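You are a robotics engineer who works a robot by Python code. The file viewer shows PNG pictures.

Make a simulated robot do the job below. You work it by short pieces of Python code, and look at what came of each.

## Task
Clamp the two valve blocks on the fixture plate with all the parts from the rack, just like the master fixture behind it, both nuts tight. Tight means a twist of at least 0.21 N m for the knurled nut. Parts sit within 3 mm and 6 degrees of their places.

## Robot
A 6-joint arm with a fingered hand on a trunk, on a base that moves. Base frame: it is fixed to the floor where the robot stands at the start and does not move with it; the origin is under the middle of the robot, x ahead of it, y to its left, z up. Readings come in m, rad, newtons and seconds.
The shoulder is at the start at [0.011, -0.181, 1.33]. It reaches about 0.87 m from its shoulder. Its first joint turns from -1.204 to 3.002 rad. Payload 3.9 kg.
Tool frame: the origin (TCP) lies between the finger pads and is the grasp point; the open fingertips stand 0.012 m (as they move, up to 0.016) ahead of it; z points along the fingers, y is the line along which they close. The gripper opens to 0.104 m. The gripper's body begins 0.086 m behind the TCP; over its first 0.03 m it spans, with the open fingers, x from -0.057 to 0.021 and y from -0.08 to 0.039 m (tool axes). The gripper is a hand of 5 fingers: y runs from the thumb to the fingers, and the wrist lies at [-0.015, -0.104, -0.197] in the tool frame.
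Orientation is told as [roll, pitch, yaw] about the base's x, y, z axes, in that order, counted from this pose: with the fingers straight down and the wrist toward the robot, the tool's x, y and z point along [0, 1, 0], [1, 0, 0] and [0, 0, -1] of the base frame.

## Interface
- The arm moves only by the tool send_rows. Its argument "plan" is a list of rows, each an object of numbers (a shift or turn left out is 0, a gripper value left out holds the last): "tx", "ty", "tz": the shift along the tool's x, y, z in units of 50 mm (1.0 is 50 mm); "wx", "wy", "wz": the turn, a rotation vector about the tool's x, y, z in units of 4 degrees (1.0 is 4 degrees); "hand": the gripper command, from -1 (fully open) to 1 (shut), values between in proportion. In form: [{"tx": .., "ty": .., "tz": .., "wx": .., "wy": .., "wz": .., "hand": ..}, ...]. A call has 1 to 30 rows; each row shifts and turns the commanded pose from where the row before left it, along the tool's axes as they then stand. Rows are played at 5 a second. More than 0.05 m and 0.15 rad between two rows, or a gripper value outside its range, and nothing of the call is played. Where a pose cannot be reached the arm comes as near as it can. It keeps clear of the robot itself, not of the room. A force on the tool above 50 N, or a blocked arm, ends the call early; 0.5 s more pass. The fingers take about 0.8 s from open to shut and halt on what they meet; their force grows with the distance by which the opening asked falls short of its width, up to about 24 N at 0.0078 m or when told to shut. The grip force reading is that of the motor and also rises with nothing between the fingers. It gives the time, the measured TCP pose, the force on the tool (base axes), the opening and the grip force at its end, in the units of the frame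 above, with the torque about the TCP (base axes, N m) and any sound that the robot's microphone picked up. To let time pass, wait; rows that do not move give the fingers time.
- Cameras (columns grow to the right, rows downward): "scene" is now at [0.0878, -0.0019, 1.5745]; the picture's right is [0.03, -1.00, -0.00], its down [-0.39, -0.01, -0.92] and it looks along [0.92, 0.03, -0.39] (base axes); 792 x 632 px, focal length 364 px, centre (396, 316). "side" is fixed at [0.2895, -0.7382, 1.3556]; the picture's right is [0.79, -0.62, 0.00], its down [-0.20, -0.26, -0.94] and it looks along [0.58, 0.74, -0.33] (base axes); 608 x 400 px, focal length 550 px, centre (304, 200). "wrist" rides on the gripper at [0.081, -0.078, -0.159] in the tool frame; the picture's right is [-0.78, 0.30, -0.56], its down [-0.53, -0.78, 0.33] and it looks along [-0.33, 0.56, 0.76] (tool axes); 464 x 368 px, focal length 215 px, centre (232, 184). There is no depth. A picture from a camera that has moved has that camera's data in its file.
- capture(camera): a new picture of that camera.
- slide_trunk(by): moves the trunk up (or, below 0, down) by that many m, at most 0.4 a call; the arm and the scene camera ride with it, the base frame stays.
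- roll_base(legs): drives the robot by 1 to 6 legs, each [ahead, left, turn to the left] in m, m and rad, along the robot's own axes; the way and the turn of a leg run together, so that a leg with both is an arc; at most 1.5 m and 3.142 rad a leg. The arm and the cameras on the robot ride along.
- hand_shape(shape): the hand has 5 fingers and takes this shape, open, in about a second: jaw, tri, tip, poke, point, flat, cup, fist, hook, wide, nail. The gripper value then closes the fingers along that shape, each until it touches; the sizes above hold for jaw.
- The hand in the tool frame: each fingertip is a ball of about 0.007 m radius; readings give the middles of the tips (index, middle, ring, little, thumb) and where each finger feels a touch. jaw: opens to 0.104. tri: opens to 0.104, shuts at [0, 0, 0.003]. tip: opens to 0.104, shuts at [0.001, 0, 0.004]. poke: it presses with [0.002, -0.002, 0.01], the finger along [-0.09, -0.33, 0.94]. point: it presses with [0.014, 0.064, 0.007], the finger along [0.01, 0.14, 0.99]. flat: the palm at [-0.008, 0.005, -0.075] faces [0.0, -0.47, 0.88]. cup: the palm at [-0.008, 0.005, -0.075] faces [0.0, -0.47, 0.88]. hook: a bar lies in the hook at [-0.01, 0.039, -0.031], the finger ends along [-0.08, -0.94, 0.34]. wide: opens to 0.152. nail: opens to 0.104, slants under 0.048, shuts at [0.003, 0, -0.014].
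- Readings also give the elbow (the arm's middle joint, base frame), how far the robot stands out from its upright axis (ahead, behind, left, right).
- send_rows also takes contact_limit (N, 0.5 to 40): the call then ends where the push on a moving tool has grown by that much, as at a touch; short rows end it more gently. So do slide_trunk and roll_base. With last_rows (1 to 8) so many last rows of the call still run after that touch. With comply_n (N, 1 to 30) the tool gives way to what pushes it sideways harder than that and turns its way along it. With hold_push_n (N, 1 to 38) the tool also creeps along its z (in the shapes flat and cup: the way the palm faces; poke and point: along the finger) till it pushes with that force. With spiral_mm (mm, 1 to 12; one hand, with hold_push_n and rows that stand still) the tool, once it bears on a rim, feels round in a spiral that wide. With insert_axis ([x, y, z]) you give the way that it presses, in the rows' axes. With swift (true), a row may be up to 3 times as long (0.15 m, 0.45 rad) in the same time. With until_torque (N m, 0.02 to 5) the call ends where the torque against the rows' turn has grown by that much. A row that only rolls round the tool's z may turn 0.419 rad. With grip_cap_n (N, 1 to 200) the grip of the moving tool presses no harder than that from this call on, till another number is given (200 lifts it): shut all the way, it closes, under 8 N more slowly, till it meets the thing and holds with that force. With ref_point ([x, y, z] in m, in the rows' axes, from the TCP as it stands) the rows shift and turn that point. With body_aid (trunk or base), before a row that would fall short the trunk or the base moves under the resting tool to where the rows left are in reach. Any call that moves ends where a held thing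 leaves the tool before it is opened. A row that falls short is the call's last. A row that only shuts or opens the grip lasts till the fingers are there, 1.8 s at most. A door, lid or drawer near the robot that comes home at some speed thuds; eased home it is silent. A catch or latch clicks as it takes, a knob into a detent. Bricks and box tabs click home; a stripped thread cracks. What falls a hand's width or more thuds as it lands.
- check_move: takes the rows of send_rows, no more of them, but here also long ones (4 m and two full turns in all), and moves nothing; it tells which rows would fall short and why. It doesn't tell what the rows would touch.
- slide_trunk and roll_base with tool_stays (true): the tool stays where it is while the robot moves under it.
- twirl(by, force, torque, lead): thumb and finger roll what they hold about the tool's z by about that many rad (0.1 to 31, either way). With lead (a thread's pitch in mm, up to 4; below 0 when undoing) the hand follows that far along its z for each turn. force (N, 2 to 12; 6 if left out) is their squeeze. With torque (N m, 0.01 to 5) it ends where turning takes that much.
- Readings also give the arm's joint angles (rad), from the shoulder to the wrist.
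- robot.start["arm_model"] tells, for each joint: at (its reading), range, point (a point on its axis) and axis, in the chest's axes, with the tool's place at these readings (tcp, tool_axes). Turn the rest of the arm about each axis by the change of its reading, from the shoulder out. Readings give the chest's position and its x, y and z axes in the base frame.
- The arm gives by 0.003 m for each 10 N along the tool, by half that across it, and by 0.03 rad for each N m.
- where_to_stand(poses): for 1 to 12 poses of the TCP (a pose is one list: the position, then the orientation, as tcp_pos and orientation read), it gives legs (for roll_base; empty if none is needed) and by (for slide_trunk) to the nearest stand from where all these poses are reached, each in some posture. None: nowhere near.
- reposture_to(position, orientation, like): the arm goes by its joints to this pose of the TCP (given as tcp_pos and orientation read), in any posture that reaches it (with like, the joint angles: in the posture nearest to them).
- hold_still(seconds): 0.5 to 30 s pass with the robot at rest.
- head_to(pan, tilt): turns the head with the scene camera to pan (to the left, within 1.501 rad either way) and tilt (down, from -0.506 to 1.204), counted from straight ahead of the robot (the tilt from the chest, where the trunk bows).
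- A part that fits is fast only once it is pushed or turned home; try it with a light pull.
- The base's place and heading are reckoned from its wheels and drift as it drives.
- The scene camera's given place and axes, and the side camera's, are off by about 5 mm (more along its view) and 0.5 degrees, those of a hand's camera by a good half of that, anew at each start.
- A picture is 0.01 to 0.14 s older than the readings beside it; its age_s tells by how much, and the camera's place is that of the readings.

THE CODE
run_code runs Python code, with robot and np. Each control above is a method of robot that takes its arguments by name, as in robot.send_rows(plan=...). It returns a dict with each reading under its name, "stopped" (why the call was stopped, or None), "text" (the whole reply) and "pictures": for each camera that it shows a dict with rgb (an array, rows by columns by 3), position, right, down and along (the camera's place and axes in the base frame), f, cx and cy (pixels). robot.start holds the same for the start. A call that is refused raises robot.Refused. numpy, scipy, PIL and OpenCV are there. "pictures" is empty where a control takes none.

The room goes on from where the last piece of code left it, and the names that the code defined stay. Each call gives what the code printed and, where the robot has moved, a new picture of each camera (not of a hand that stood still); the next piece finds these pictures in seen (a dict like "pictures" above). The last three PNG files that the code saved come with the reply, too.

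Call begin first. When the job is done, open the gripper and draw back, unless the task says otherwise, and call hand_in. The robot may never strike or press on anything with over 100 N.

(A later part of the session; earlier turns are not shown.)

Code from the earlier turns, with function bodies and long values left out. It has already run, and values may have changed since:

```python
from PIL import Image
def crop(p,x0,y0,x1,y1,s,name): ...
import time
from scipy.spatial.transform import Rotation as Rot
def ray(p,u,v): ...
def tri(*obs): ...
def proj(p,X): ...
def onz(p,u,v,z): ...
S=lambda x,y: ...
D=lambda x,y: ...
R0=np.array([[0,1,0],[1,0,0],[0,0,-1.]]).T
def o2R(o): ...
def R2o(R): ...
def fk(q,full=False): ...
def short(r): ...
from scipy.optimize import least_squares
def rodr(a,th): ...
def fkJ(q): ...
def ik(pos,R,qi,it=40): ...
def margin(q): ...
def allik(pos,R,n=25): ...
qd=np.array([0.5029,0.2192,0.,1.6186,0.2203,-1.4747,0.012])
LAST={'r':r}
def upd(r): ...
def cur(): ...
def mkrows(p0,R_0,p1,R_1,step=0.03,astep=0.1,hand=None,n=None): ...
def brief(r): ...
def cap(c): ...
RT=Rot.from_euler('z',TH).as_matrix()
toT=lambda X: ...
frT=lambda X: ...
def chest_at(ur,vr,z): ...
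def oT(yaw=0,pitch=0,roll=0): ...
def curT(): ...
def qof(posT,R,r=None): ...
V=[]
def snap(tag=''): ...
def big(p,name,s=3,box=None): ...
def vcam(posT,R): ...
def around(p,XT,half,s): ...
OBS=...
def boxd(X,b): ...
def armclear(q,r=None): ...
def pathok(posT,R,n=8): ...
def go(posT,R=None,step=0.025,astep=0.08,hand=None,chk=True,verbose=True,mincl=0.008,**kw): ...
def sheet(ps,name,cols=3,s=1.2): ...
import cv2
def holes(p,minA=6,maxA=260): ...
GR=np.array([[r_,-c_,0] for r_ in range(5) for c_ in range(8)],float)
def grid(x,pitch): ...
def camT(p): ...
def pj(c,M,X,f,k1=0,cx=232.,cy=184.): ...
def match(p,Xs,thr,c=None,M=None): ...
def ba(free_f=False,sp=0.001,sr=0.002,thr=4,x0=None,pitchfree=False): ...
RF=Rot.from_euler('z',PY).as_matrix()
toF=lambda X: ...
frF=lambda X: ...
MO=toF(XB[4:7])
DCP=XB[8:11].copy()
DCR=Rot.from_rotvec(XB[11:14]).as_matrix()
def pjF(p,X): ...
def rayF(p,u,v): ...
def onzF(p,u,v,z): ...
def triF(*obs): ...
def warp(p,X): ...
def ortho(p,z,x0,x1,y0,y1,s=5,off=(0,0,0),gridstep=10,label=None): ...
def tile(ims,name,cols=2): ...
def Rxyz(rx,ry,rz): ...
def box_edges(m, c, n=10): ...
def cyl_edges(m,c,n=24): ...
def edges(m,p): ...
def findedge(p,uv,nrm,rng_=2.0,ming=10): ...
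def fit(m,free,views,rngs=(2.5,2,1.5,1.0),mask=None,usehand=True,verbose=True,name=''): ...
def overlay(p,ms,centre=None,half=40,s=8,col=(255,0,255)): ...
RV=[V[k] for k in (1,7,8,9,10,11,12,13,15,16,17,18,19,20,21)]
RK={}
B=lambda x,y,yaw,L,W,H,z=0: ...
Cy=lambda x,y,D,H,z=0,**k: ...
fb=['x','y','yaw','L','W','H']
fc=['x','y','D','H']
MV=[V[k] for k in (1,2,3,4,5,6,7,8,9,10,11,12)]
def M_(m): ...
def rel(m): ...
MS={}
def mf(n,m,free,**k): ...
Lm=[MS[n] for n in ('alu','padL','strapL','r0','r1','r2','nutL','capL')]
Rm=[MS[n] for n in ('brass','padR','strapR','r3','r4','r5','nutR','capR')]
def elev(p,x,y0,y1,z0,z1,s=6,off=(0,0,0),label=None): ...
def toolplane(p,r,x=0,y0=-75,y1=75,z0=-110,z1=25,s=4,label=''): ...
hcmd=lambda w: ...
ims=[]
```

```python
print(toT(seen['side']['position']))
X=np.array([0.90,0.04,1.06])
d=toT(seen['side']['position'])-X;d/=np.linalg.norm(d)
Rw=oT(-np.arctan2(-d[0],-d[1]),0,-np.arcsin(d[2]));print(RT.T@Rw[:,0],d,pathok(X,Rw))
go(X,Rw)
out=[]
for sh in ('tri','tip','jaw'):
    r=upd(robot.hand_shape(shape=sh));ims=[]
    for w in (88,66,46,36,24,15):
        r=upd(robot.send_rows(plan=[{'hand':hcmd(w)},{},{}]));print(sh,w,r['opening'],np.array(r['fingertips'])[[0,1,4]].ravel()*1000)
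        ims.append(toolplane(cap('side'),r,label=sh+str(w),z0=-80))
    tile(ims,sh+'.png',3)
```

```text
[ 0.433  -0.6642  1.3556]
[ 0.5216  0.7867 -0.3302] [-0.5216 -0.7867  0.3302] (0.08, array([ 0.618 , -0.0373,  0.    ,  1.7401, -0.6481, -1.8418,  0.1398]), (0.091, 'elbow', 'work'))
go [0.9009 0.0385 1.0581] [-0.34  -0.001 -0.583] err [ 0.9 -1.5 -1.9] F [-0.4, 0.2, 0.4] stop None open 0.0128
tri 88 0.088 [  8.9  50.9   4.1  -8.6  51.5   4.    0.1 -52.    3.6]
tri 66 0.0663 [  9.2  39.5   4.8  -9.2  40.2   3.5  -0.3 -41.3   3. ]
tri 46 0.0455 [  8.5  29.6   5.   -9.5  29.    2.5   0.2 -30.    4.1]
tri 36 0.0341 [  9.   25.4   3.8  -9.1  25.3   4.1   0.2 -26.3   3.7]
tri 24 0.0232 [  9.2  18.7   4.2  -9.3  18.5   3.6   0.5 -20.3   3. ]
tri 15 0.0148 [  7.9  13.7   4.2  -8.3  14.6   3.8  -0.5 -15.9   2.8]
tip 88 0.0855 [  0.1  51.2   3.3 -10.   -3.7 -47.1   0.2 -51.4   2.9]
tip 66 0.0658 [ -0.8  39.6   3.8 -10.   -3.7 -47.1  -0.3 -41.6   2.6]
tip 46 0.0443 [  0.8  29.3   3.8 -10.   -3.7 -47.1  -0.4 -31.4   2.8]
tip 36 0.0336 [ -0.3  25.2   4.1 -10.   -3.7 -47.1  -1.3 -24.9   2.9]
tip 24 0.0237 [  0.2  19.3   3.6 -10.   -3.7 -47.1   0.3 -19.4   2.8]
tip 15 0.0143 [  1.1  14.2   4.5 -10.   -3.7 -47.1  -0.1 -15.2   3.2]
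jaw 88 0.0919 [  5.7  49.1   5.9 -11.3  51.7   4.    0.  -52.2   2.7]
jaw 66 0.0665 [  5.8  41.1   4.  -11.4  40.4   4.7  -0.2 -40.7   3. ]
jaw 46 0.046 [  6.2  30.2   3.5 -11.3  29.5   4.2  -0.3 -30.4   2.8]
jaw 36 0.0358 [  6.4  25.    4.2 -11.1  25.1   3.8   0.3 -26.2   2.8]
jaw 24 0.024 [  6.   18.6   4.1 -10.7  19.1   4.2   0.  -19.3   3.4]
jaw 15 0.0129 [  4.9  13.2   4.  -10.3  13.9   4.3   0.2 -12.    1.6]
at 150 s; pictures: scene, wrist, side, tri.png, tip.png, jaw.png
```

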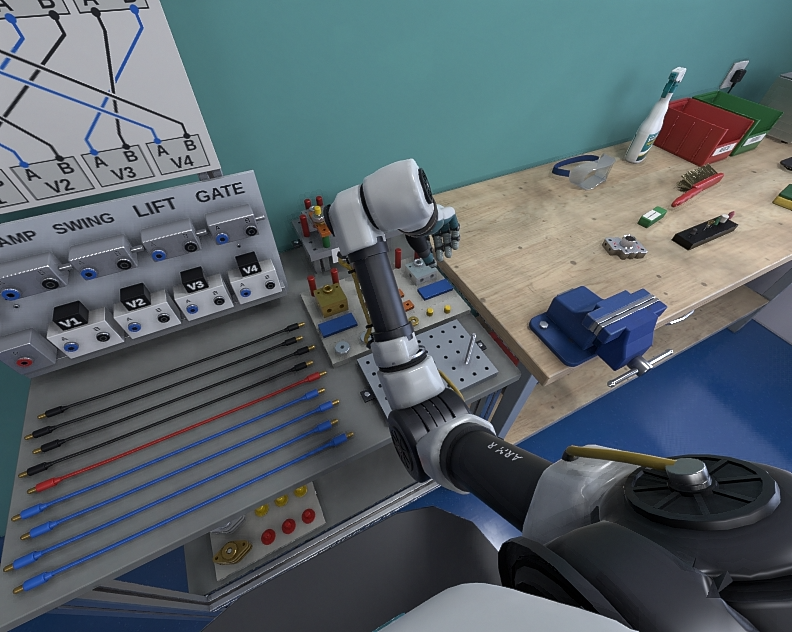

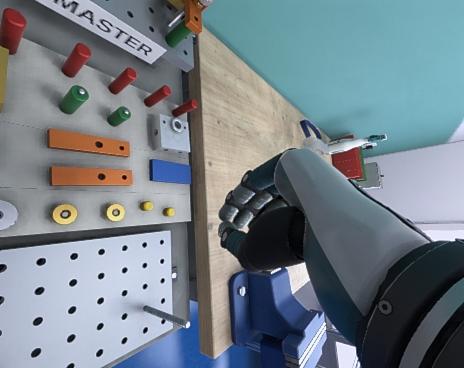

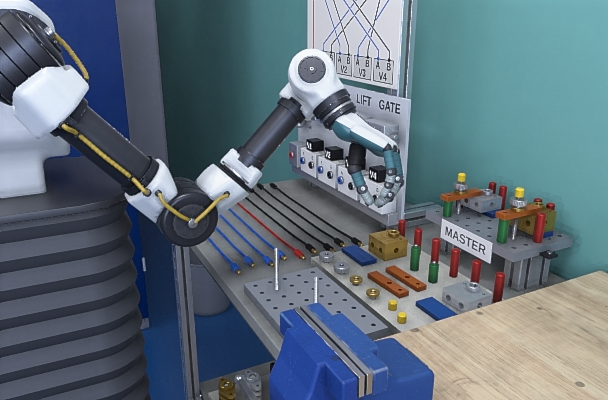

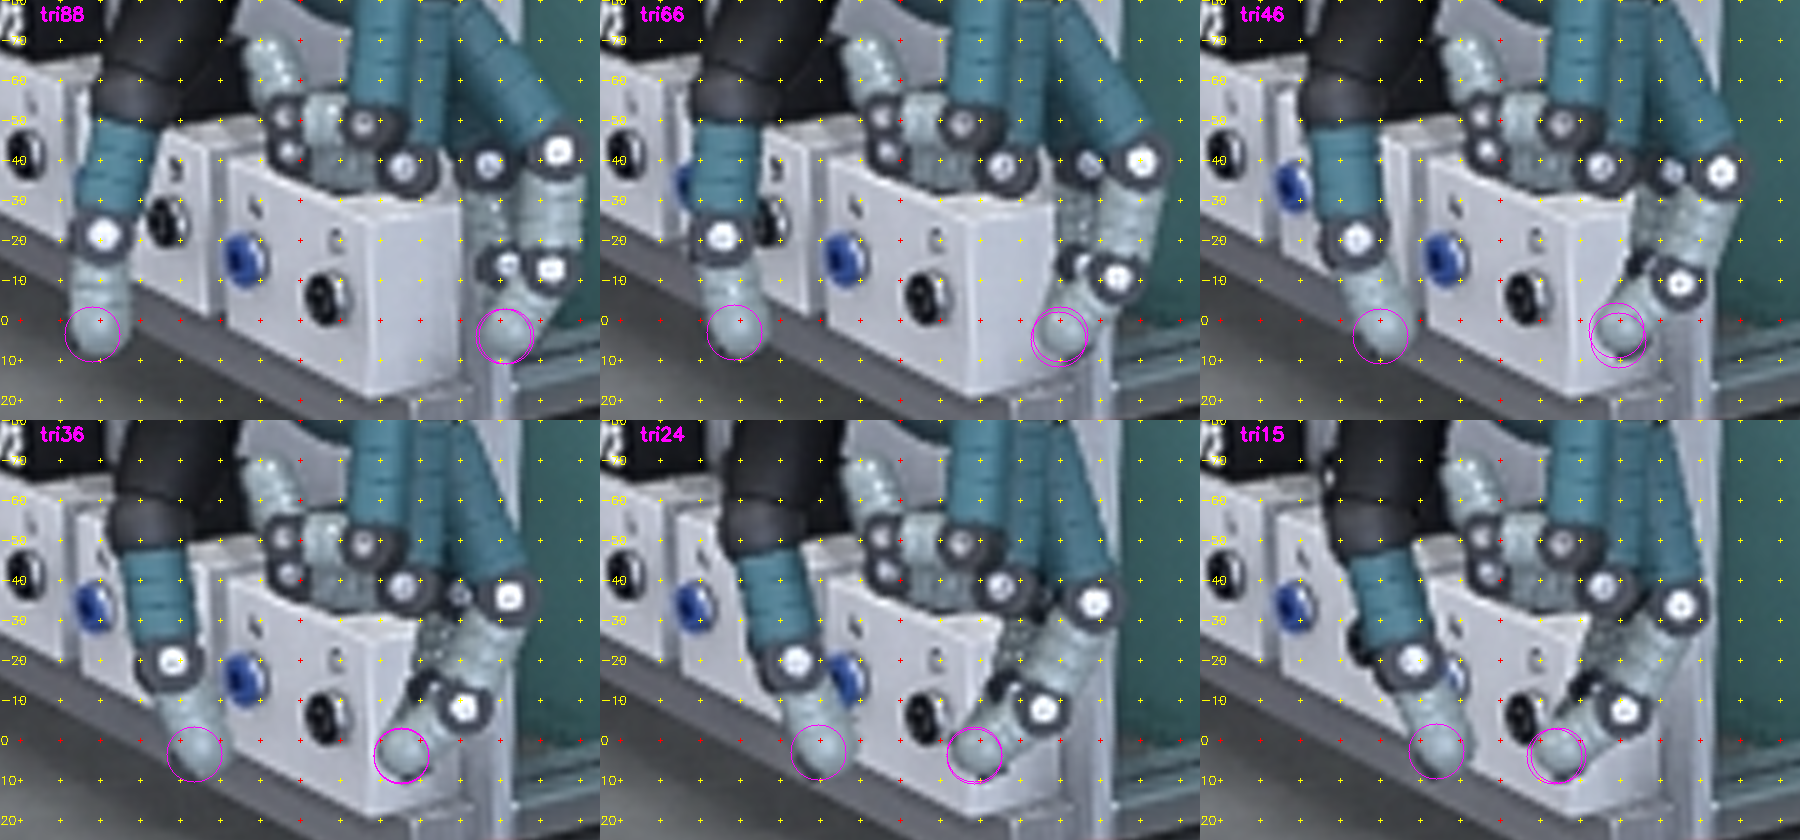

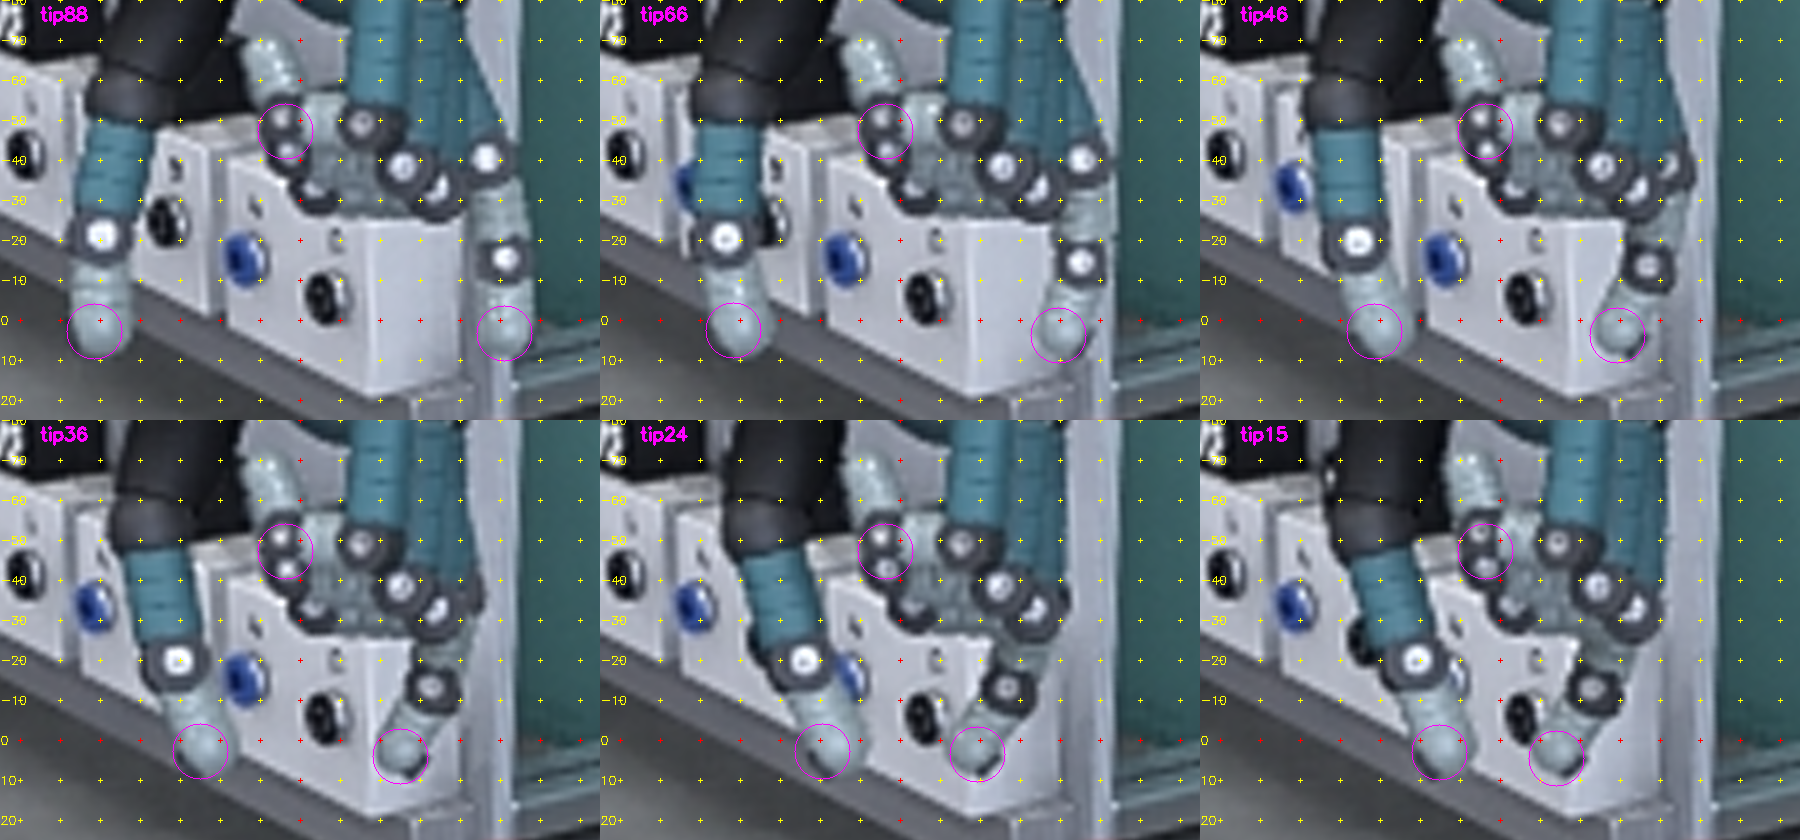

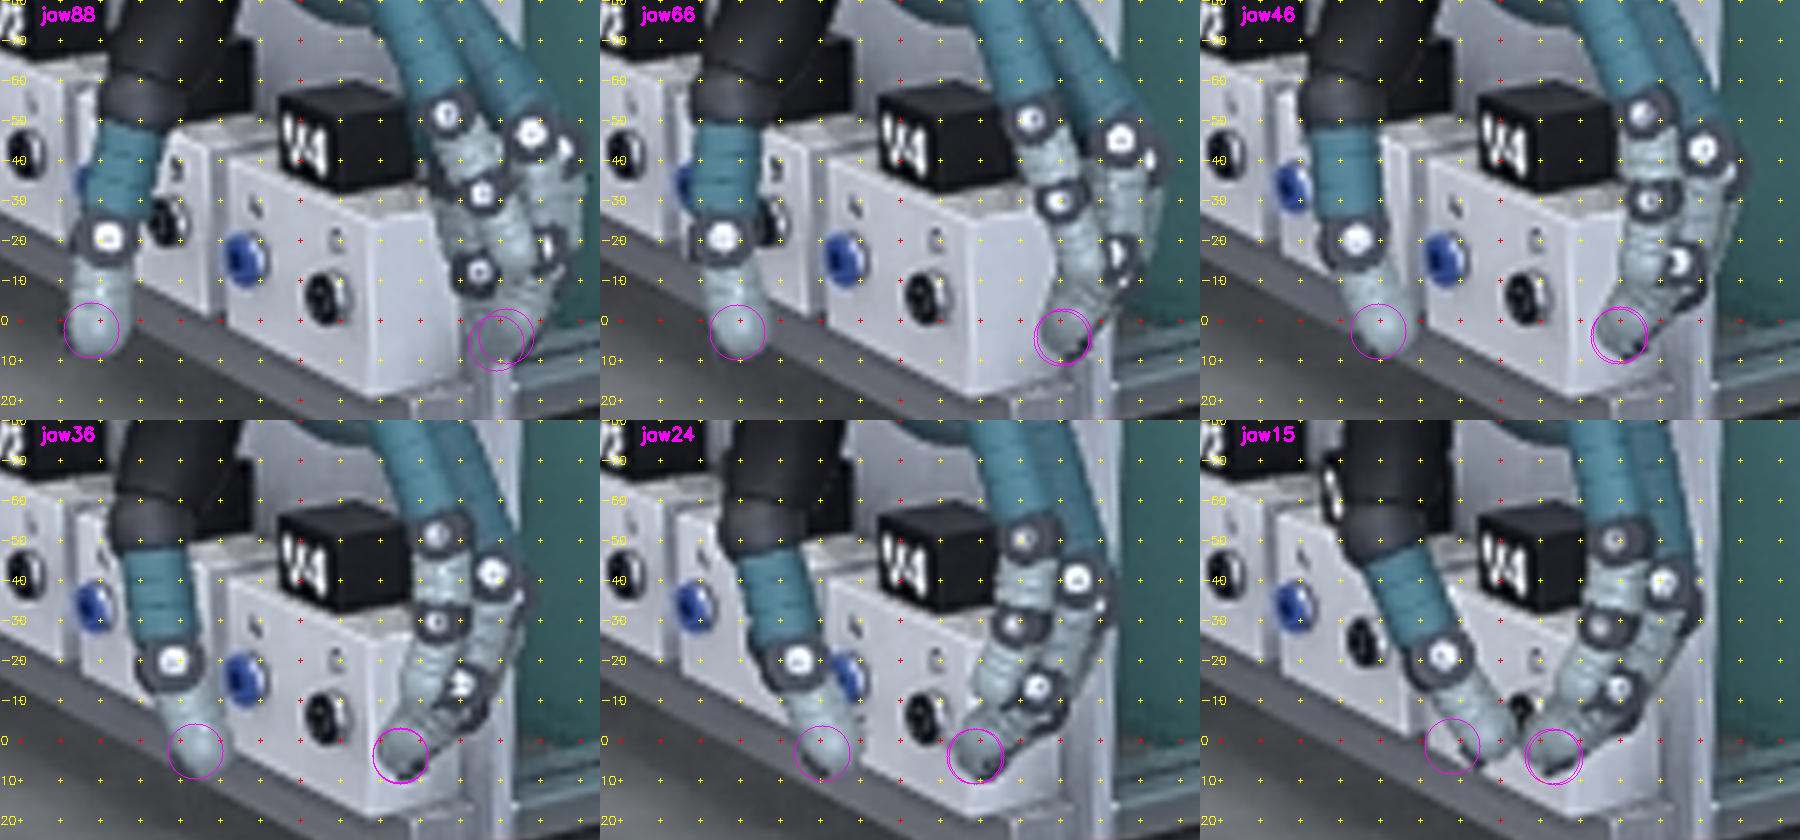

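```python
r=upd(robot.hand_shape(shape='tri'));r=upd(robot.send_rows(plan=[{'hand':hcmd(46)},{},{}]))
ps=cap('side')
def toolplane2(p,r,x=0,y0=-190,y1=90,z0=-280,z1=25,s=3):
    ys=y0+(np.arange(int((y1-y0)*s))+0.5)/s; zs=z0+(np.arange(int((z1-z0)*s))+0.5)/s
    Z,Y=np.meshgrid(zs,ys,indexing='ij');X=np.stack([np.full(Z.shape,x),Y,Z],-1)/1000
    W=X@o2R(r['orientation']).T+r['tcp_pos'];uv=proj(p,W.reshape(-1,3)).reshape(*Z.shape,2).astype(np.float32)-0.5
    im=np.ascontiguousarray(cv2.remap(p['rgb'],uv[...,0],uv[...,1],cv2.INTER_CUBIC))
    for zz in range(-280,21,20):
        for yy in range(-180,81,20): cv2.drawMarker(im,(int((yy-y0)*s),int((zz-z0)*s)),(255,255,0) if yy*zz else (255,0,0),cv2.MARKER_CROSS,6,1)
        cv2.putText(im,str(zz),(0,int((zz-z0)*s)+4),0,0.4,(255,255,0),1)
    return im
Image.fromarray(toolplane2(ps,r)).save('a.png')
tile([ortho(V[k],48,-150,420,-330,-230,2.4,label=k,gridstep=20) for k in (6,10,11,16,17,18,19)],'b.png',7)
```

```text
at 153 s; pictures: scene, wrist, side, a.png, b.png
```

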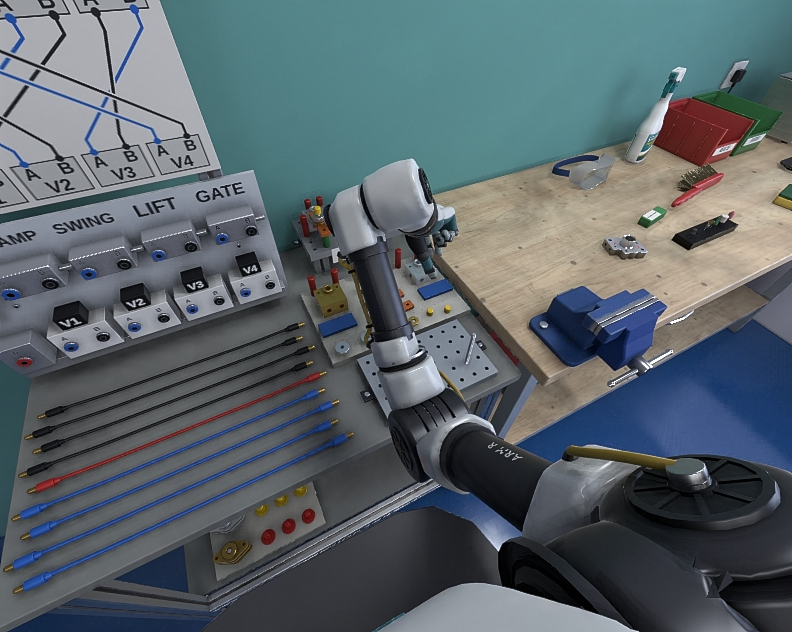

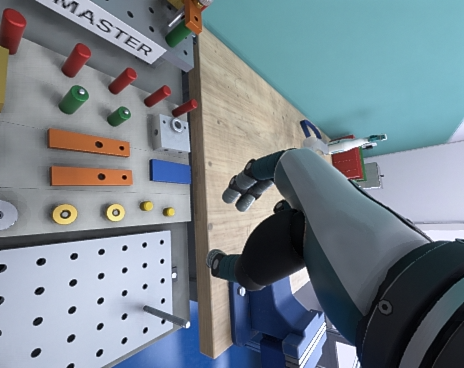

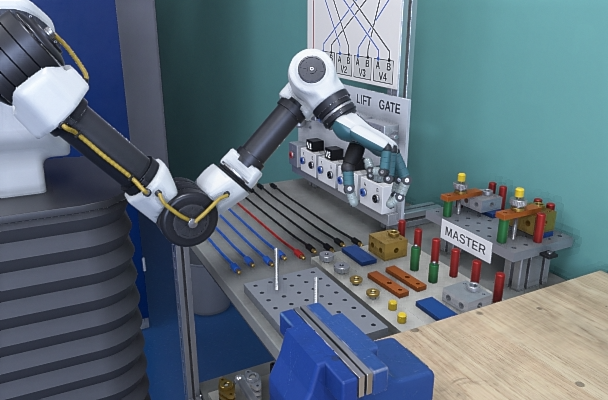

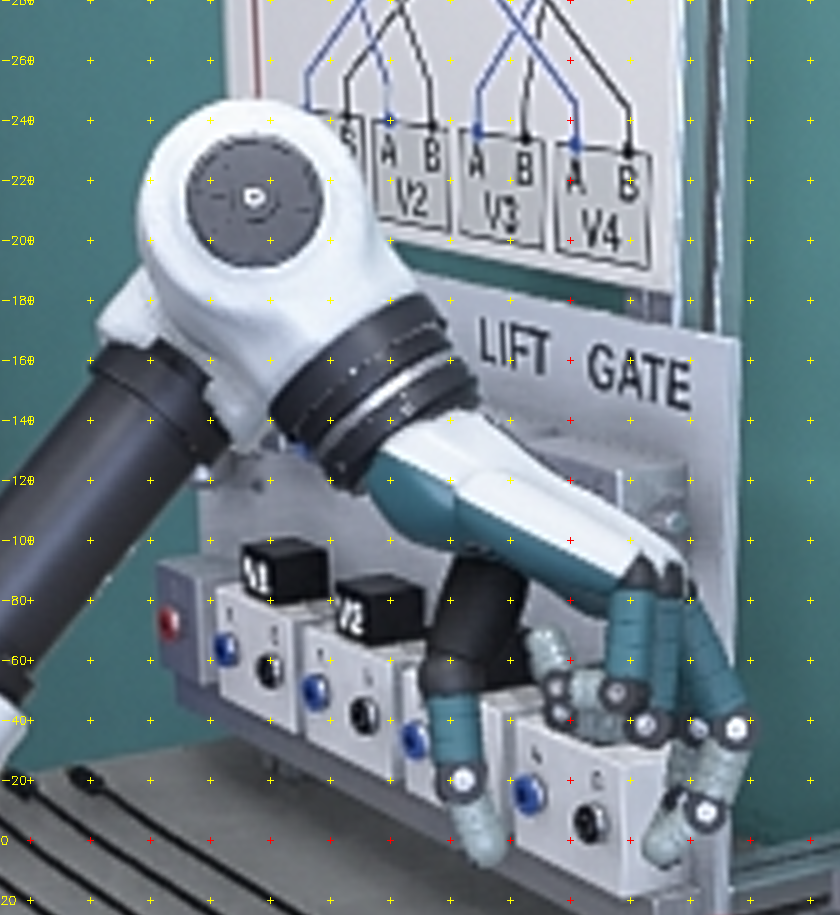

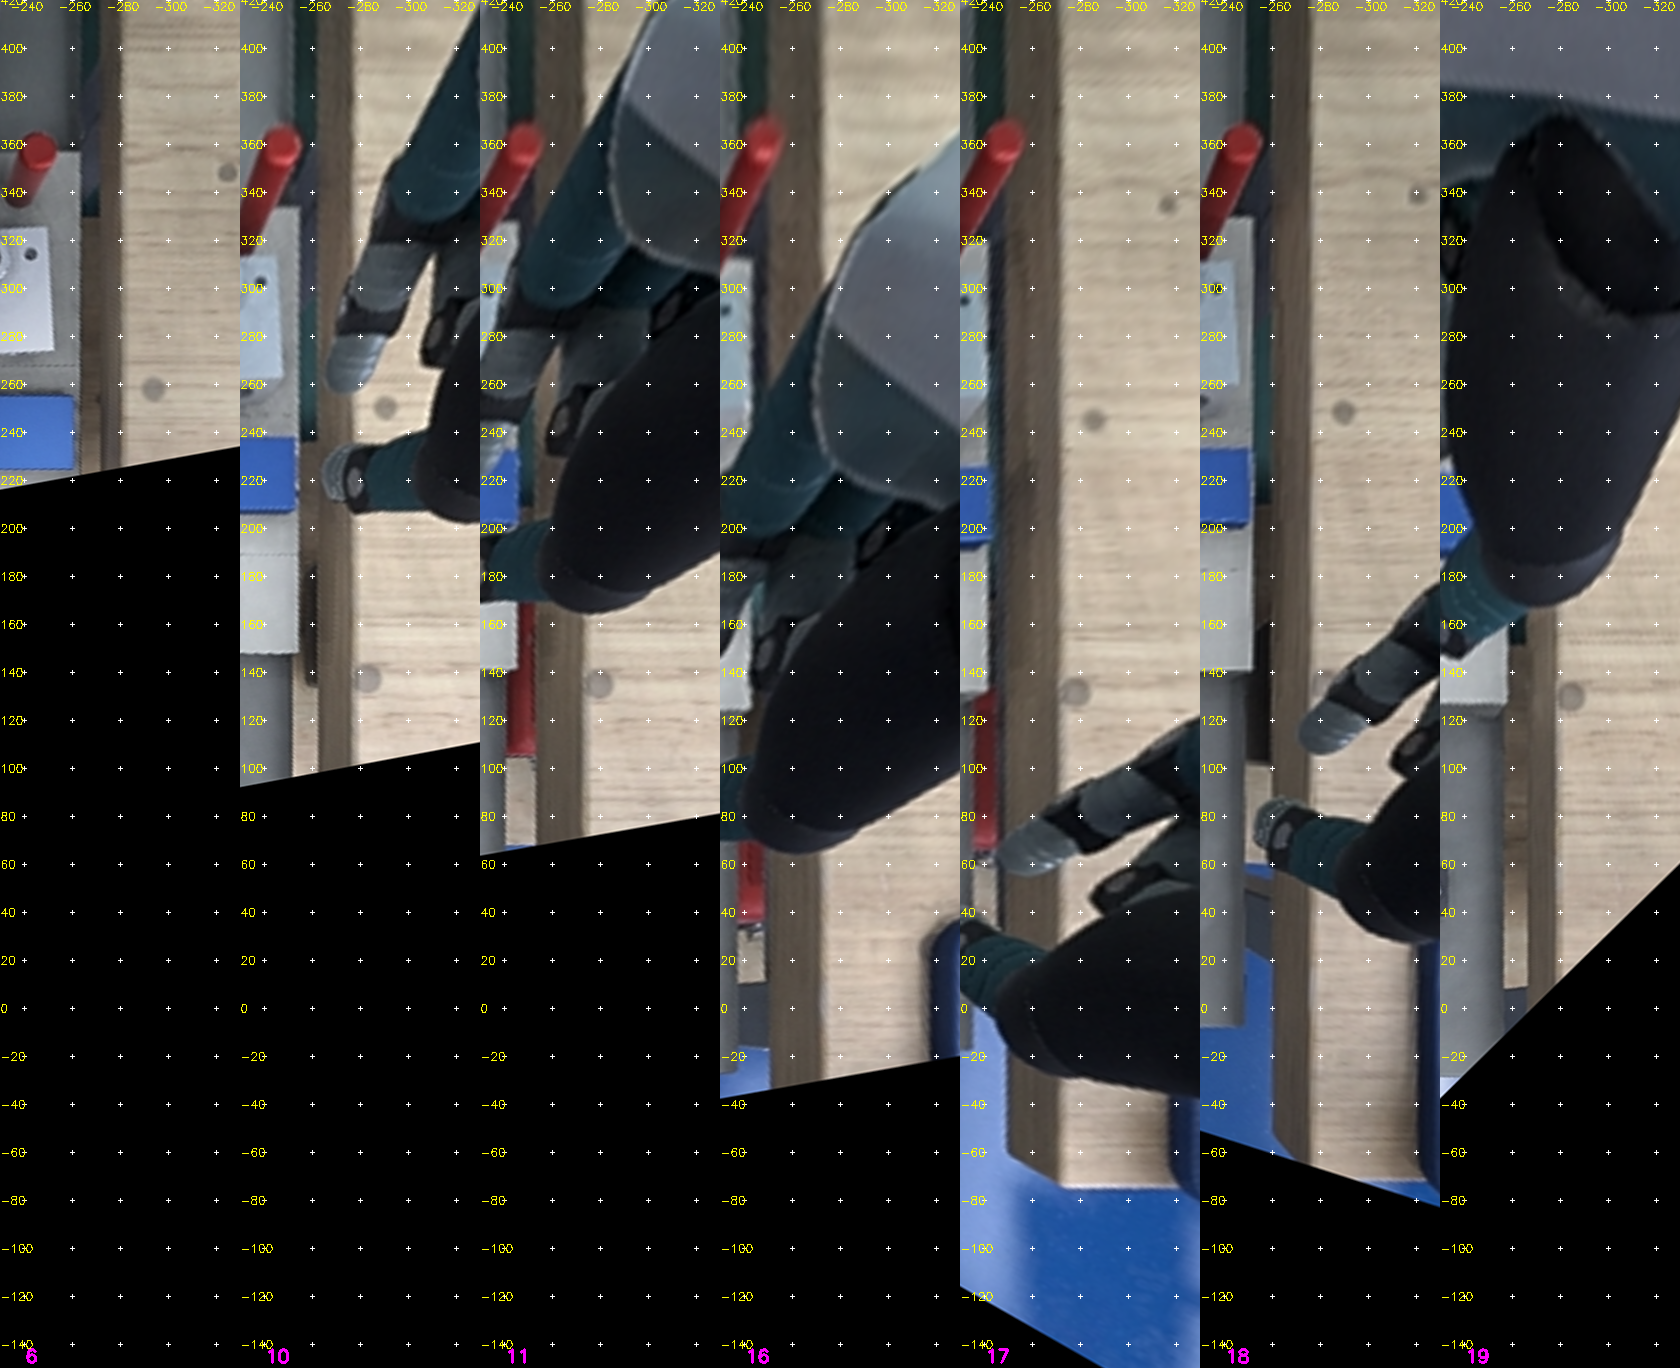

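```python
WS=[15,24,36,46,66,88]
FT={'iD':[(23.5,-11.5),(28,-12.5),(33,-13),(37,-13.5),(45,-15),(51,-15.5)],'iP':[(32,-36),(35,-37),(39,-38),(42,-39),(45,-40),(46.5,-41)],
    'mD':[(31,-7.5),(36,-8),(41,-8),(45,-9),(54,-11),(63,-13)],'mP':[(45,-33.5),(48,-34),(52,-36),(55,-37),(60,-40),(64,-42)],
    'tI':[(-21,-19.5),(-25,-19.5),(-31,-20),(-35,-20),(-44,-21),(-49,-22)],'tM':[(-31,-54),(-34,-54),(-37,-55),(-39,-55),(-44,-56),(-44,-56)]}
def handsph(shape,w):
    g=lambda k:[np.interp(w,WS,[a[i] for a in FT[k]]) for i in (0,1)]
    S=[]
    def chain(n,pts):
        for a,b in zip(pts[:-1],pts[1:]):
            for s in np.linspace(0,1,5): S.append((n,*(np.array(a)*(1-s)+np.array(b)*s)))
    ix=9 if shape=='tri' else 0
    chain('index',[(ix,w/2+7,3.8,7),(ix*0.9+2,*g('iD'),7),(ix*0.7+4,*g('iP'),8),(12,30,-84,9)])
    chain('thumb',[(0,-w/2-7.5,3,7.5),(2,*g('tI'),8.5),(5,*g('tM'),11),(5,-25,-90,14)])
    if shape=='tri': chain('middle',[(-9,w/2+7,3.8,7),(-9,*g('mD'),7),(-9,*g('mP'),8),(-8,33,-80,9)])
    else: chain('middleC',[(-10,-4,-47,7),(-10,5,-34,7),(-9,34,-33,8),(-8,33,-80,9)])
    chain('ring',[(-25,-7,-55,7),(-25,-2,-42,7),(-26,26,-38,8),(-27,28,-80,9)])
    chain('little',[(-36,-8,-62,7),(-38,-4,-50,7),(-42,16,-49,8),(-46,20,-85,9)])
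    for a in [(-17,15,-90,16),(-17,-10,-100,18),(-17,-40,-120,22),(8,15,-90,14),(-44,15,-90,14),(-44,-15,-102,14),(7,-15,-102,16),(-17,-65,-147,38),(-15,-104,-197,45),(-60,-104,-205,42),(-95,-104,-205,42),(81,-78,-159,25),(55,-75,-155,18)]: S.append(('body',*a))
    return [s[0] for s in S],np.array([s[1:] for s in S],float)
W={n:dict(m) for n,m in RK.items()}
for n in ('nut0','nut1'): W[n].update(z=-2,H=16,D=30)
for n in ('wash0','wash1'): W[n].update(z=-2,H=12.5,D=24)
for n in ('cap0','cap1'): W[n].update(z=-2,H=13.5)
for n in ('greenT','greenS'): W[n]['H']+=4
W['studL'].update(x=30,y=-30,H=84);W['studR'].update(x=30,y=-180,H=96)
W['plate']=B(60,-105,0,152,242,18,-18);W['rack']=B(263,-105,0,226,340,16,-18);W['bench']=B(230,-586,0,620,600,40,-10);W['master']=B(480,-105,0,156,250,120,55);W['panel']=B(440,390,0,200,600,600,0);W['vice']=B(-50,-430,0,240,200,130,30)
def sdist(X,m):
    d=X-[m['x'],m['y'],m['z']+m['H']/2]
    if 'D' in m: q=np.c_[np.hypot(d[:,0],d[:,1])-m['D']/2,np.abs(d[:,2])-m['H']/2]
    else: q=np.abs(d@Rxyz(0,0,m['yaw']))-[m['L']/2,m['W']/2,m['H']/2]
    return np.linalg.norm(np.maximum(q,0),axis=1)+np.minimum(q.max(1),0)
def oF(yaw=0,tx=0,ty=0):
    # tool orientation in the plate frame (deg); tx, ty lean about the plate's x and y
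    return Rxyz(tx,ty,0)@Rxyz(0,0,yaw)@R0
def handclear(X,R,shape,w,skip=(),top=3,WW=None):
    n,S=handsph(shape,w);Pw=S[:,:3]@R.T+X;o=[]
    for k,m in (WW or W).items():
        if k in skip: continue
        d=sdist(Pw,m)-S[:,3];j=d.argmin();o.append((round(float(d[j]),1),k,n[j]))
    return sorted(o)[:top]
def chest_at(ur,vr,z):
    pitch=0.002+2.6*(1.354-z)**2
    return np.array([ur-0.0295+0.27*pitch,vr,z]),Rot.from_euler('y',pitch).as_matrix()
OBS['bench']=(0.67,1.32,-1.5,-0.095,0,0.90)
def evalpose(X,R,ur,vr,z):
    c,C=chest_at(ur,vr,z);pos=C.T@(frF(X)-c);Rc=C.T@RF@R
    yaw=np.arctan2(Rc[1,1],Rc[0,1])
    best=None
    for qi in (qd,qd+[0,0.2,0,0,0.6*np.sign(yaw),0,-0.9*np.sign(yaw)]):
        q,ok=ik(pos,Rc,qi,it=25)
        if ok and q[1]<1.2: best=q;break
    if best is None: return -1,0,None
    r_={'chest axes':(RT@C).T,'chest position':RT@c}
    return margin(best),armclear(best,r_)[0],best
def stands(poses,us=(0.28,0.32,0.36,0.40),vs=(0.2,0.28,0.3625,0.44,0.52),zs=(1.17,1.23,1.29,1.34),top=5):
    out=[]
    for ur in us:
        for vr in vs:
            per=[]
            for X,R in poses:
                e=[(min(m,0.45) if c>0.012 else -0.5,z) for z in zs for m,c,q in [evalpose(X,R,ur,vr,z)]]
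                per.append(max(e))
                if per[-1][0]<0: break
            if per[-1][0]>=0: out.append((round(min(p_[0] for p_ in per),2),ur,vr,[(round(float(a),2),b) for a,b in per]))
    for o in sorted(out,reverse=True)[:top]: print('   ',o)
t0=time.time()
for name,poses in [('padL y+90',[([237,20,9],oF(90)),([90,-45,11],oF(90)),([90,-45,70],oF(90))]),
                   ('alu y+90',[([302,-226,18],oF(93)),([84,-38,30],oF(90)),([84,-38,90],oF(90))]),
                   ('alu y+90 lean',[([302,-226,18],oF(93,0,-15)),([84,-38,30],oF(90,0,-15)),([84,-38,90],oF(90,0,-15))]),
                   ('brass y+90',[([302,10,28],oF(90)),([84,-172,40],oF(90)),([84,-172,100],oF(90))]),
                   ('brass y+90 lean',[([302,10,28],oF(90,0,-15)),([84,-172,40],oF(90,0,-15)),([84,-172,100],oF(90,0,-15))]),
                   ('strapL',[([218,-110,9],oF(0)),([33,-30,47],oF(-90)),([33,-30,110],oF(-90))]),
                   ('strapR',[([261,-110,9],oF(0)),([33,-180,59],oF(-90)),([33,-180,120],oF(-90))])]:
    print(name);stands(poses,top=4)
print(time.time()-t0)
```

```text
padL y+90
    (np.float64(0.12), 0.4, 0.44, [(0.16, 1.23), (0.21, 1.34), (0.12, 1.34)])
    (np.float64(0.11), 0.36, 0.44, [(0.15, 1.17), (0.22, 1.34), (0.11, 1.34)])
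    (np.float64(0.1), 0.36, 0.2, [(0.17, 1.17), (0.24, 1.34), (0.1, 1.34)])
    (np.float64(0.09), 0.36, 0.3625, [(0.13, 1.17), (0.21, 1.34), (0.09, 1.34)])
alu y+90
alu y+90 lean
    (np.float64(0.11), 0.4, 0.2, [(0.41, 1.23), (0.14, 1.34), (0.11, 1.34)])
brass y+90
brass y+90 lean
    (np.float64(0.41), 0.4, 0.3625, [(0.41, 1.29), (0.45, 1.34), (0.45, 1.17)])
    (np.float64(0.39), 0.4, 0.44, [(0.39, 1.23), (0.45, 1.17), (0.4, 1.34)])
    (np.float64(0.33), 0.4, 0.28, [(0.33, 1.29), (0.42, 1.34), (0.36, 1.34)])
    (np.float64(0.33), 0.36, 0.3625, [(0.38, 1.17), (0.4, 1.34), (0.33, 1.34)])
strapL
    (np.float64(0.21), 0.28, 0.52, [(0.45, 1.17), (0.35, 1.34), (0.21, 1.34)])
    (np.float64(0.18), 0.28, 0.44, [(0.45, 1.23), (0.29, 1.34), (0.18, 1.34)])
    (np.float64(0.14), 0.32, 0.52, [(0.45, 1.23), (0.29, 1.34), (0.14, 1.34)])
    (np.float64(0.14), 0.32, 0.44, [(0.45, 1.34), (0.28, 1.34), (0.14, 1.34)])
strapR
    (np.float64(0.27), 0.32, 0.52, [(0.45, 1.17), (0.42, 1.34), (0.27, 1.34)])
    (np.float64(0.24), 0.28, 0.44, [(0.45, 1.17), (0.39, 1.34), (0.24, 1.34)])
    (np.float64(0.2), 0.36, 0.52, [(0.45, 1.23), (0.35, 1.34), (0.2, 1.34)])
    (np.float64(0.18), 0.28, 0.3625, [(0.45, 1.17), (0.32, 1.34), (0.18, 1.34)])
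20.916871309280396
at 153 s; pictures: none, as the robot has not moved
```

```python
cp=np.array([p['R'].T@(p['position']-p['tcp']) for p in V]);print(cp.mean(0),cp.std(0)*1000)
cr=Rot.from_matrix([p['R'].T@np.array([p['right'],p['down'],p['along']]).T for p in V]);print(((cr*cr.mean().inv()).as_rotvec()*1000).std(0))
CAMP=cp.mean(0);CAMR=cr.mean().as_matrix()
CP=(CAMP+CAMR@DCP)*1000; CR=CAMR@DCR; print(CP)
HF=np.vstack([GR*30,GR*30+[420.2,-0.15,74.8]])
BLOCKED=set([9,14]+[40+i for i in (1,6,9,14,16,23,33,34,37,38,17,18,21,22,25,26,29,30)])
def loc(p,thr=3.5,sp=1.0,sr=0.0025,verbose=False):
    c0,M0=camT(p);c0=c0+M0@DCP;M0=M0@DCR
    if 'holes' not in p: p['holes']=holes(p)
    Ht=frF(HF);x=np.zeros(6);n=0;e=0
    cm=lambda x:(c0+x[:3]/1000,Rot.from_rotvec(x[3:]/1000).as_matrix()@M0)
    for th in (thr,1.2,0.5):
        m=np.array([(i,j) for i,j in match(p,Ht,th,*cm(x)) if i not in BLOCKED],int).reshape(-1,2)
        if len(m)<2: break
        f=lambda x:np.r_[((pj(*cm(x),Ht[m[:,0]],215.3)-p['holes'][m[:,1],:2])/0.08).ravel(),x[:3]/sp,x[3:]/1000/sr]
        s=least_squares(f,x,loss='soft_l1');x=s.x;n=len(m);e=np.median(np.abs(s.fun[:2*n]))*0.08
    p['c'],p['M']=cm(x);p['n']=n;p['corr']=x
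    p['RF']=RF.T@p['M']@CR.T;p['XF']=toF(p['c'])-p['RF']@CP
    if verbose: print('loc n',n,'e %.2f'%e,'corr',np.round(x,1),'tcpF',np.round(p['XF'],2),'ang',angs(p['RF']))
    return p
def angs(R):
    a=Rot.from_matrix(R@R0.T).as_euler('zyx',degrees=True); return np.round([a[0],a[2],a[1]],2)   # yaw, tx, ty approx
def oF(yaw=0,tx=0,ty=0): return Rot.from_euler('zyx',[yaw,ty,tx],degrees=True).as_matrix()@R0
def readF():
    p,R=cur();return toF(toT(p)),RF.T@RT.T@R
def look(tag='',verbose=True,wait=True):
    if wait: upd(robot.hold_still(seconds=0.5))
    return loc(snap(tag),verbose=verbose)
def goF(X,R=None,verbose=True,**kw):
    r=go(frF(X),None if R is None else RT@RF@R,verbose=False,**kw)
    if verbose: status()
    return r
def status(s=''):
    r=LAST['r'];X,R=readF();print(s,'at',np.round(X,1),angs(R),'F',np.round(RF.T@RT.T@r.get('mean force',r['wrist_force']),1),'open %.1f'%(r['opening']*1000),'gf',r['grasp_force'],'stop',r['stopped'],{k:v for k,v in r.items() if k not in KNOWN} or '')
KNOWN={'stopped','text','clock','tcp_pos','orientation','wrist_force','moment','opening','grasp_force','shape','fingertips','joint angles','elbow','trunk travel left (down, up)','robot x, y, heading','stands out','chest position','chest axes','head pan, tilt','pictures','mean force',"joints allow a turn about the tool's z of"}
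def rowsF(d,rot=None,n=None,step=25,hand=None):
    X,R=readF();R1=R if rot is None else Rot.from_rotvec(np.radians(rot)).as_matrix()@R
    return mkrows(np.zeros(3),R,np.array(d,float)/1000,R1,step/1000,0.08,hand,n)
def mv(d,rot=None,n=None,step=25,hand=None,verbose=True,**kw):
    r=upd(robot.send_rows(plan=rowsF(d,rot,n,step,hand),**kw))
    if verbose: status()
    return r
goF([100,-150,125],oF(0))
p=look();Xp=p['XF'];Xr=readF()[0]
for d in [(0,0,0),(0.3,0,0),(0.3,0,0),(0.3,0,0),(1,0,0),(-0.5,0,0),(-0.5,0,0),(-1,0,0),(0,0.5,0),(0,0.5,0),(0,1,0),(0,-0.5,0),(0,-0.5,0),(0,-1,0),(0,0,-0.5),(0,0,-1),(0,0,-5),(0,0,-5),(0,0,1)]:
    mv(d,verbose=False);p=look(verbose=False);print(d,'vis',np.round(p['XF']-Xp,2),'read',np.round(readF()[0]-Xr,2),angs(p['RF']),p['n'],np.round(toF(toT(LAST['r']['chest position'])),1));Xp=p['XF'];Xr=readF()[0]
```

```text
[ 0.0809 -0.0783 -0.1594] [0.5954 1.1034 0.5505]
[1.3253 1.2075 1.3316]
[  83.1727  -76.9939 -160.107 ]
 at [  98.1 -150.1  123.9] [-0.04 -0.17  0.23] F [0.4 0.5 0.5] open 45.5 gf 0.2 stop None 
loc n 35 e 0.03 corr [-0.3  0.3 -0.9 -0.1  1.6  1.4] tcpF [  97.98 -150.51  124.3 ] ang [-0.09 -0.13  0.18]
(0, 0, 0) vis [ 1.14  0.84 -0.5 ] read [0.1  0.53 0.2 ] [-0.07 -0.19  0.13] 36 [-370.6  176.6  424.2]
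(0.3, 0, 0) vis [0.31 0.87 0.48] read [1.2  0.13 0.  ] [-0.07 -0.16  0.16] 39 [-370.6  176.6  424.2]
(0.3, 0, 0) vis [ 0.73 -0.49 -0.52] read [0.91 0.58 0.1 ] [-0.08 -0.15  0.17] 37 [-370.7  176.7  424.2]
(0.3, 0, 0) vis [-0.08  0.08 -0.02] read [-0.02  0.1  -0.1 ] [-0.08 -0.17  0.16] 40 [-370.7  176.7  424.2]
(1, 0, 0) vis [ 0.71 -0.47  0.52] read [ 0.38 -1.45  0.7 ] [-0.08 -0.17  0.16] 36 [-370.7  176.7  424.2]
(-0.5, 0, 0) vis [-0.01 -0.02 -0.03] read [0. 0. 0.] [-0.08 -0.16  0.17] 37 [-370.7  176.7  424.2]
(-0.5, 0, 0) vis [-0.02  0.05  0.  ] read [0. 0. 0.] [-0.07 -0.17  0.16] 38 [-370.7  176.7  424.2]
(-1, 0, 0) vis [-1.24  0.35 -0.15] read [-2.38  1.28 -0.9 ] [-0.07 -0.14  0.19] 40 [-370.7  176.7  424.2]
(0, 0.5, 0) vis [0.06 0.02 0.01] read [0.08 0.12 0.1 ] [-0.07 -0.12  0.17] 38 [-370.7  176.7  424.2]
(0, 0.5, 0) vis [-0.16  0.06  0.53] read [-0.2  -0.04  0.5 ] [-0.05 -0.15  0.17] 38 [-370.7  176.7  424.2]
(0, 1, 0) vis [-0.76  1.32 -0.61] read [0.78 1.27 0.  ] [-0.07 -0.11  0.15] 38 [-370.7  176.7  424.2]
(0, -0.5, 0) vis [0.01 0.04 0.08] read [0.1  0.02 0.1 ] [-0.07 -0.15  0.15] 37 [-370.7  176.7  424.2]
(0, -0.5, 0) vis [ 0.7  -0.45  0.46] read [-0.6  0.5 -0.7] [-0.07 -0.16  0.16] 40 [-370.7  176.7  424.2]
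(0, -1, 0) vis [ 0.06 -1.35 -0.96] read [ 0.78 -3.01  0.2 ] [-0.08 -0.19  0.17] 37 [-370.7  176.7  424.2]
(0, 0, -0.5) vis [-0.01  0.04 -0.01] read [-0.02  0.1   0.  ] [-0.07 -0.16  0.15] 37 [-370.7  176.7  424.2]
(0, 0, -1) vis [-0.03  1.02 -1.07] read [-0.11  1.1  -1.6 ] [-0.07 -0.15  0.15] 35 [-370.7  176.7  424.2]
(0, 0, -5) vis [-0.16 -0.04 -4.5 ] read [-0.51  0.51 -5.  ] [-0.08 -0.15  0.18] 40 [-370.7  176.7  424.2]
(0, 0, -5) vis [ 0.44 -0.3  -5.34] read [ 0.06  0.22 -5.3 ] [-0.07 -0.15  0.17] 39 [-370.7  176.7  424.2]
(0, 0, 1) vis [-0.29  0.09  0.71] read [ 0.76 -0.26  0.5 ] [-0.08 -0.2   0.15] 37 [-370.7  176.7  424.2]
at 174 s; pictures: scene, wrist, side
```

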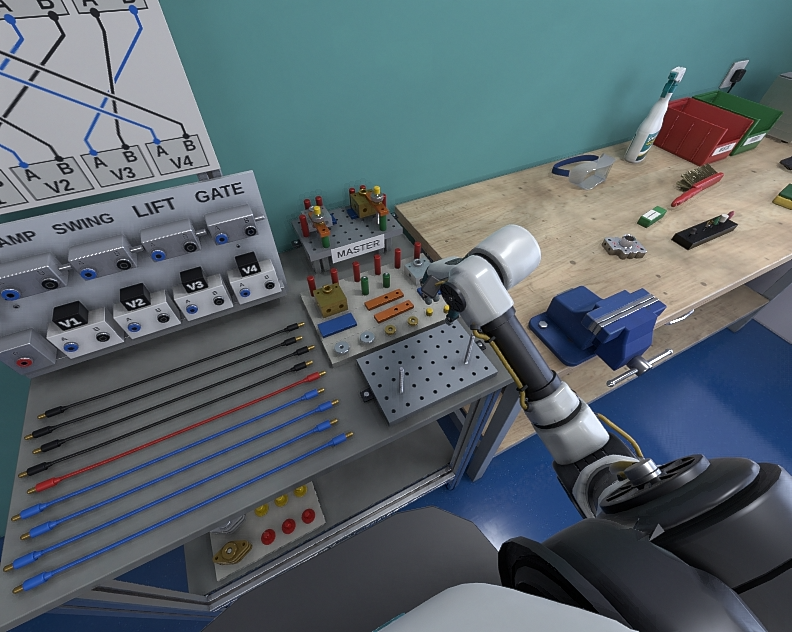

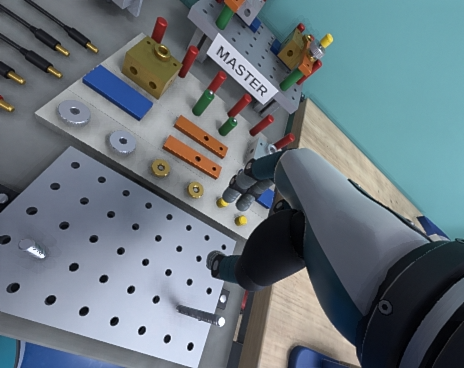

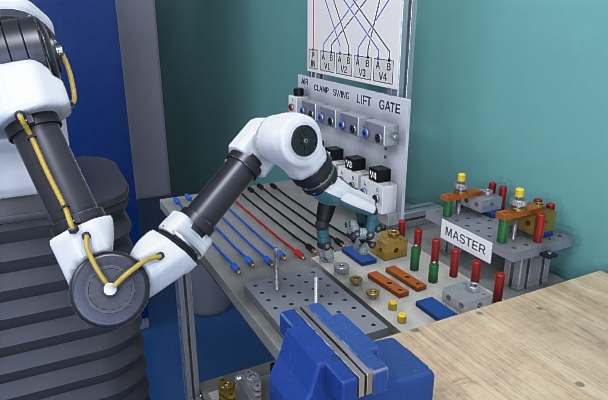

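```python
ST={'shape':'tri','w':46,'held':None}
CMD={'X':V[-1]['XF'].copy(),'R':V[-1]['RF'].copy()}
def resetcmd():
    CMD['X'],CMD['R']=readF()
def blend(X,R,g):
    CMD['X']=CMD['X']+g*(X-CMD['X']);CMD['R']=Rot.from_rotvec(g*Rot.from_matrix(R@CMD['R'].T).as_rotvec()).as_matrix()@CMD['R']
def handpath(X,R,w=None,skip=(),n=12):
    X0,R_0=CMD['X'],CMD['R'];rv=Rot.from_matrix(R@R_0.T).as_rotvec();o=[]
    for s in np.linspace(0,1,n+1)[1:]:
        Xs=X0+(X-X0)*s;Rs=Rot.from_rotvec(rv*s).as_matrix()@R_0
        o+=handclear(Xs,Rs,ST['shape'],w or ST['w'],skip,1)
        if ST['held'] is not None:
            Pw=ST['held'][:,:3]@Rs.T+Xs
            o+=[min((round(float((sdist(Pw,m)-ST['held'][:,3]).min()),1),k,'held') for k,m in W.items() if k not in skip)]
    return min(o)
def to(X,R=None,step=25,w=None,skip=(),minc=2.0,verbose=True,n=None,tail=0,chk=True,**kw):
    X=np.array(X,float);R=CMD['R'] if R is None else R
    hc=None
    if chk:
        m,q,cl=pathok(frF(X),RT@RF@R)
        if m<0: raise Exception('unreachable %s %s'%(X,q))
        if cl[0]<0.008: raise Exception('arm clearance %s %s'%(X,cl))
        hc=handpath(X,R,w,skip)
        if hc[0]<minc: raise Exception('hand clearance %s %s'%(X,hc))
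    rows=mkrows(CMD['X']/1000,CMD['R'],X/1000,R,step/1000,0.1,None if w is None else hcmd(w),n)+[{}]*tail
    if w is not None: ST['w']=w
    for i in range(0,len(rows),30):
        r=upd(robot.send_rows(plan=rows[i:i+30],**kw))
        if r['stopped']: break
    Xr,Rr=readF()
    if r['stopped'] or 'hold_push_n' in kw or 'comply_n' in kw or np.linalg.norm(Xr-X)>4: resetcmd()
    else:
        CMD['X'],CMD['R']=X,R
        if np.linalg.norm(r['wrist_force'])<2.5: blend(Xr,Rr,0.15)
    if verbose: status('to %s m=%s clear=%s'%(np.round(X,1),chk and m,hc))
    return r
def look(tag='',verbose=True,wait=True,g=0.4):
    if wait: upd(robot.hold_still(seconds=0.5))
    p=loc(snap(tag),verbose=verbose)
    if p['n']>=8 and g: blend(p['XF'],p['RF'],g)
    return p
def grip(w,n=2,verbose=True,**kw):
    r=upd(robot.send_rows(plan=[{'hand':hcmd(w)}]+[{}]*n,**kw));ST['w']=max(r['opening']*1000,0)
    if verbose: status('grip');print('   tips',np.round(np.array(r['fingertips'])[[0,1,4]]*1000,1).tolist())
    return r
def shape(s):
    r=upd(robot.hand_shape(shape=s));ST['shape']=s;ST['w']=100;return r
def trunk(z):
    r=upd(robot.slide_trunk(by=float(z-LAST['r']['chest position'][2]),tool_stays=True));resetcmd();print('trunk',r['chest position'],r['stopped']);return r
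print(handclear(np.array([237.4,20,9.5]),oF(90),'tri',92,top=5))
to([180,-80,135],oF(40))
to([237.4,20,110],oF(90),w=92)
p=look()
to([237.4,20,35],oF(90))
p=look()
big(p,'a.png',3)
```

```text
[(1.0, 'rack', 'thumb'), (6.0, 'padL', 'thumb'), (9.0, 'brass', 'ring'), (21.3, 'strapF', 'thumb'), (24.2, 'strapN', 'thumb')]
to [180. -80. 135.] m=0.27 clear=(48.8, 'studR', 'thumb') at [179.6 -81.  136.7] [40.13  0.27 -0.15] F [-0.6 -0.4  0.2] open 45.5 gf 0.0 stop None 
to [237.4  20.  110. ] m=0.09 clear=(66.4, 'panel', 'body') at [236.4  18.8 110.6] [90.26  0.17 -0.4 ] F [ 0.6  0.1 -0.4] open 93.4 gf 0.0 stop None 
loc n 7 e 0.03 corr [ 0.7 -0.   0.7 -2.5 -1.4  1.1] tcpF [235.97  18.94 109.79] ang [90.21  0.12 -0.45]
to [237.4  20.   35. ] m=0.1 clear=(20.6, 'padL', 'middle') at [237.6  18.8  35.3] [90.15  0.17 -0.4 ] F [ 0.9 -0.2 -0.3] open 93.3 gf 0.1 stop None 
loc n 4 e 0.02 corr [ 0.1 -0.5  0.1 -0.9 -0.1  0.8] tcpF [237.41  18.72  35.84] ang [90.13  0.26 -0.34]
at 181 s; pictures: scene, wrist, side, a.png
```

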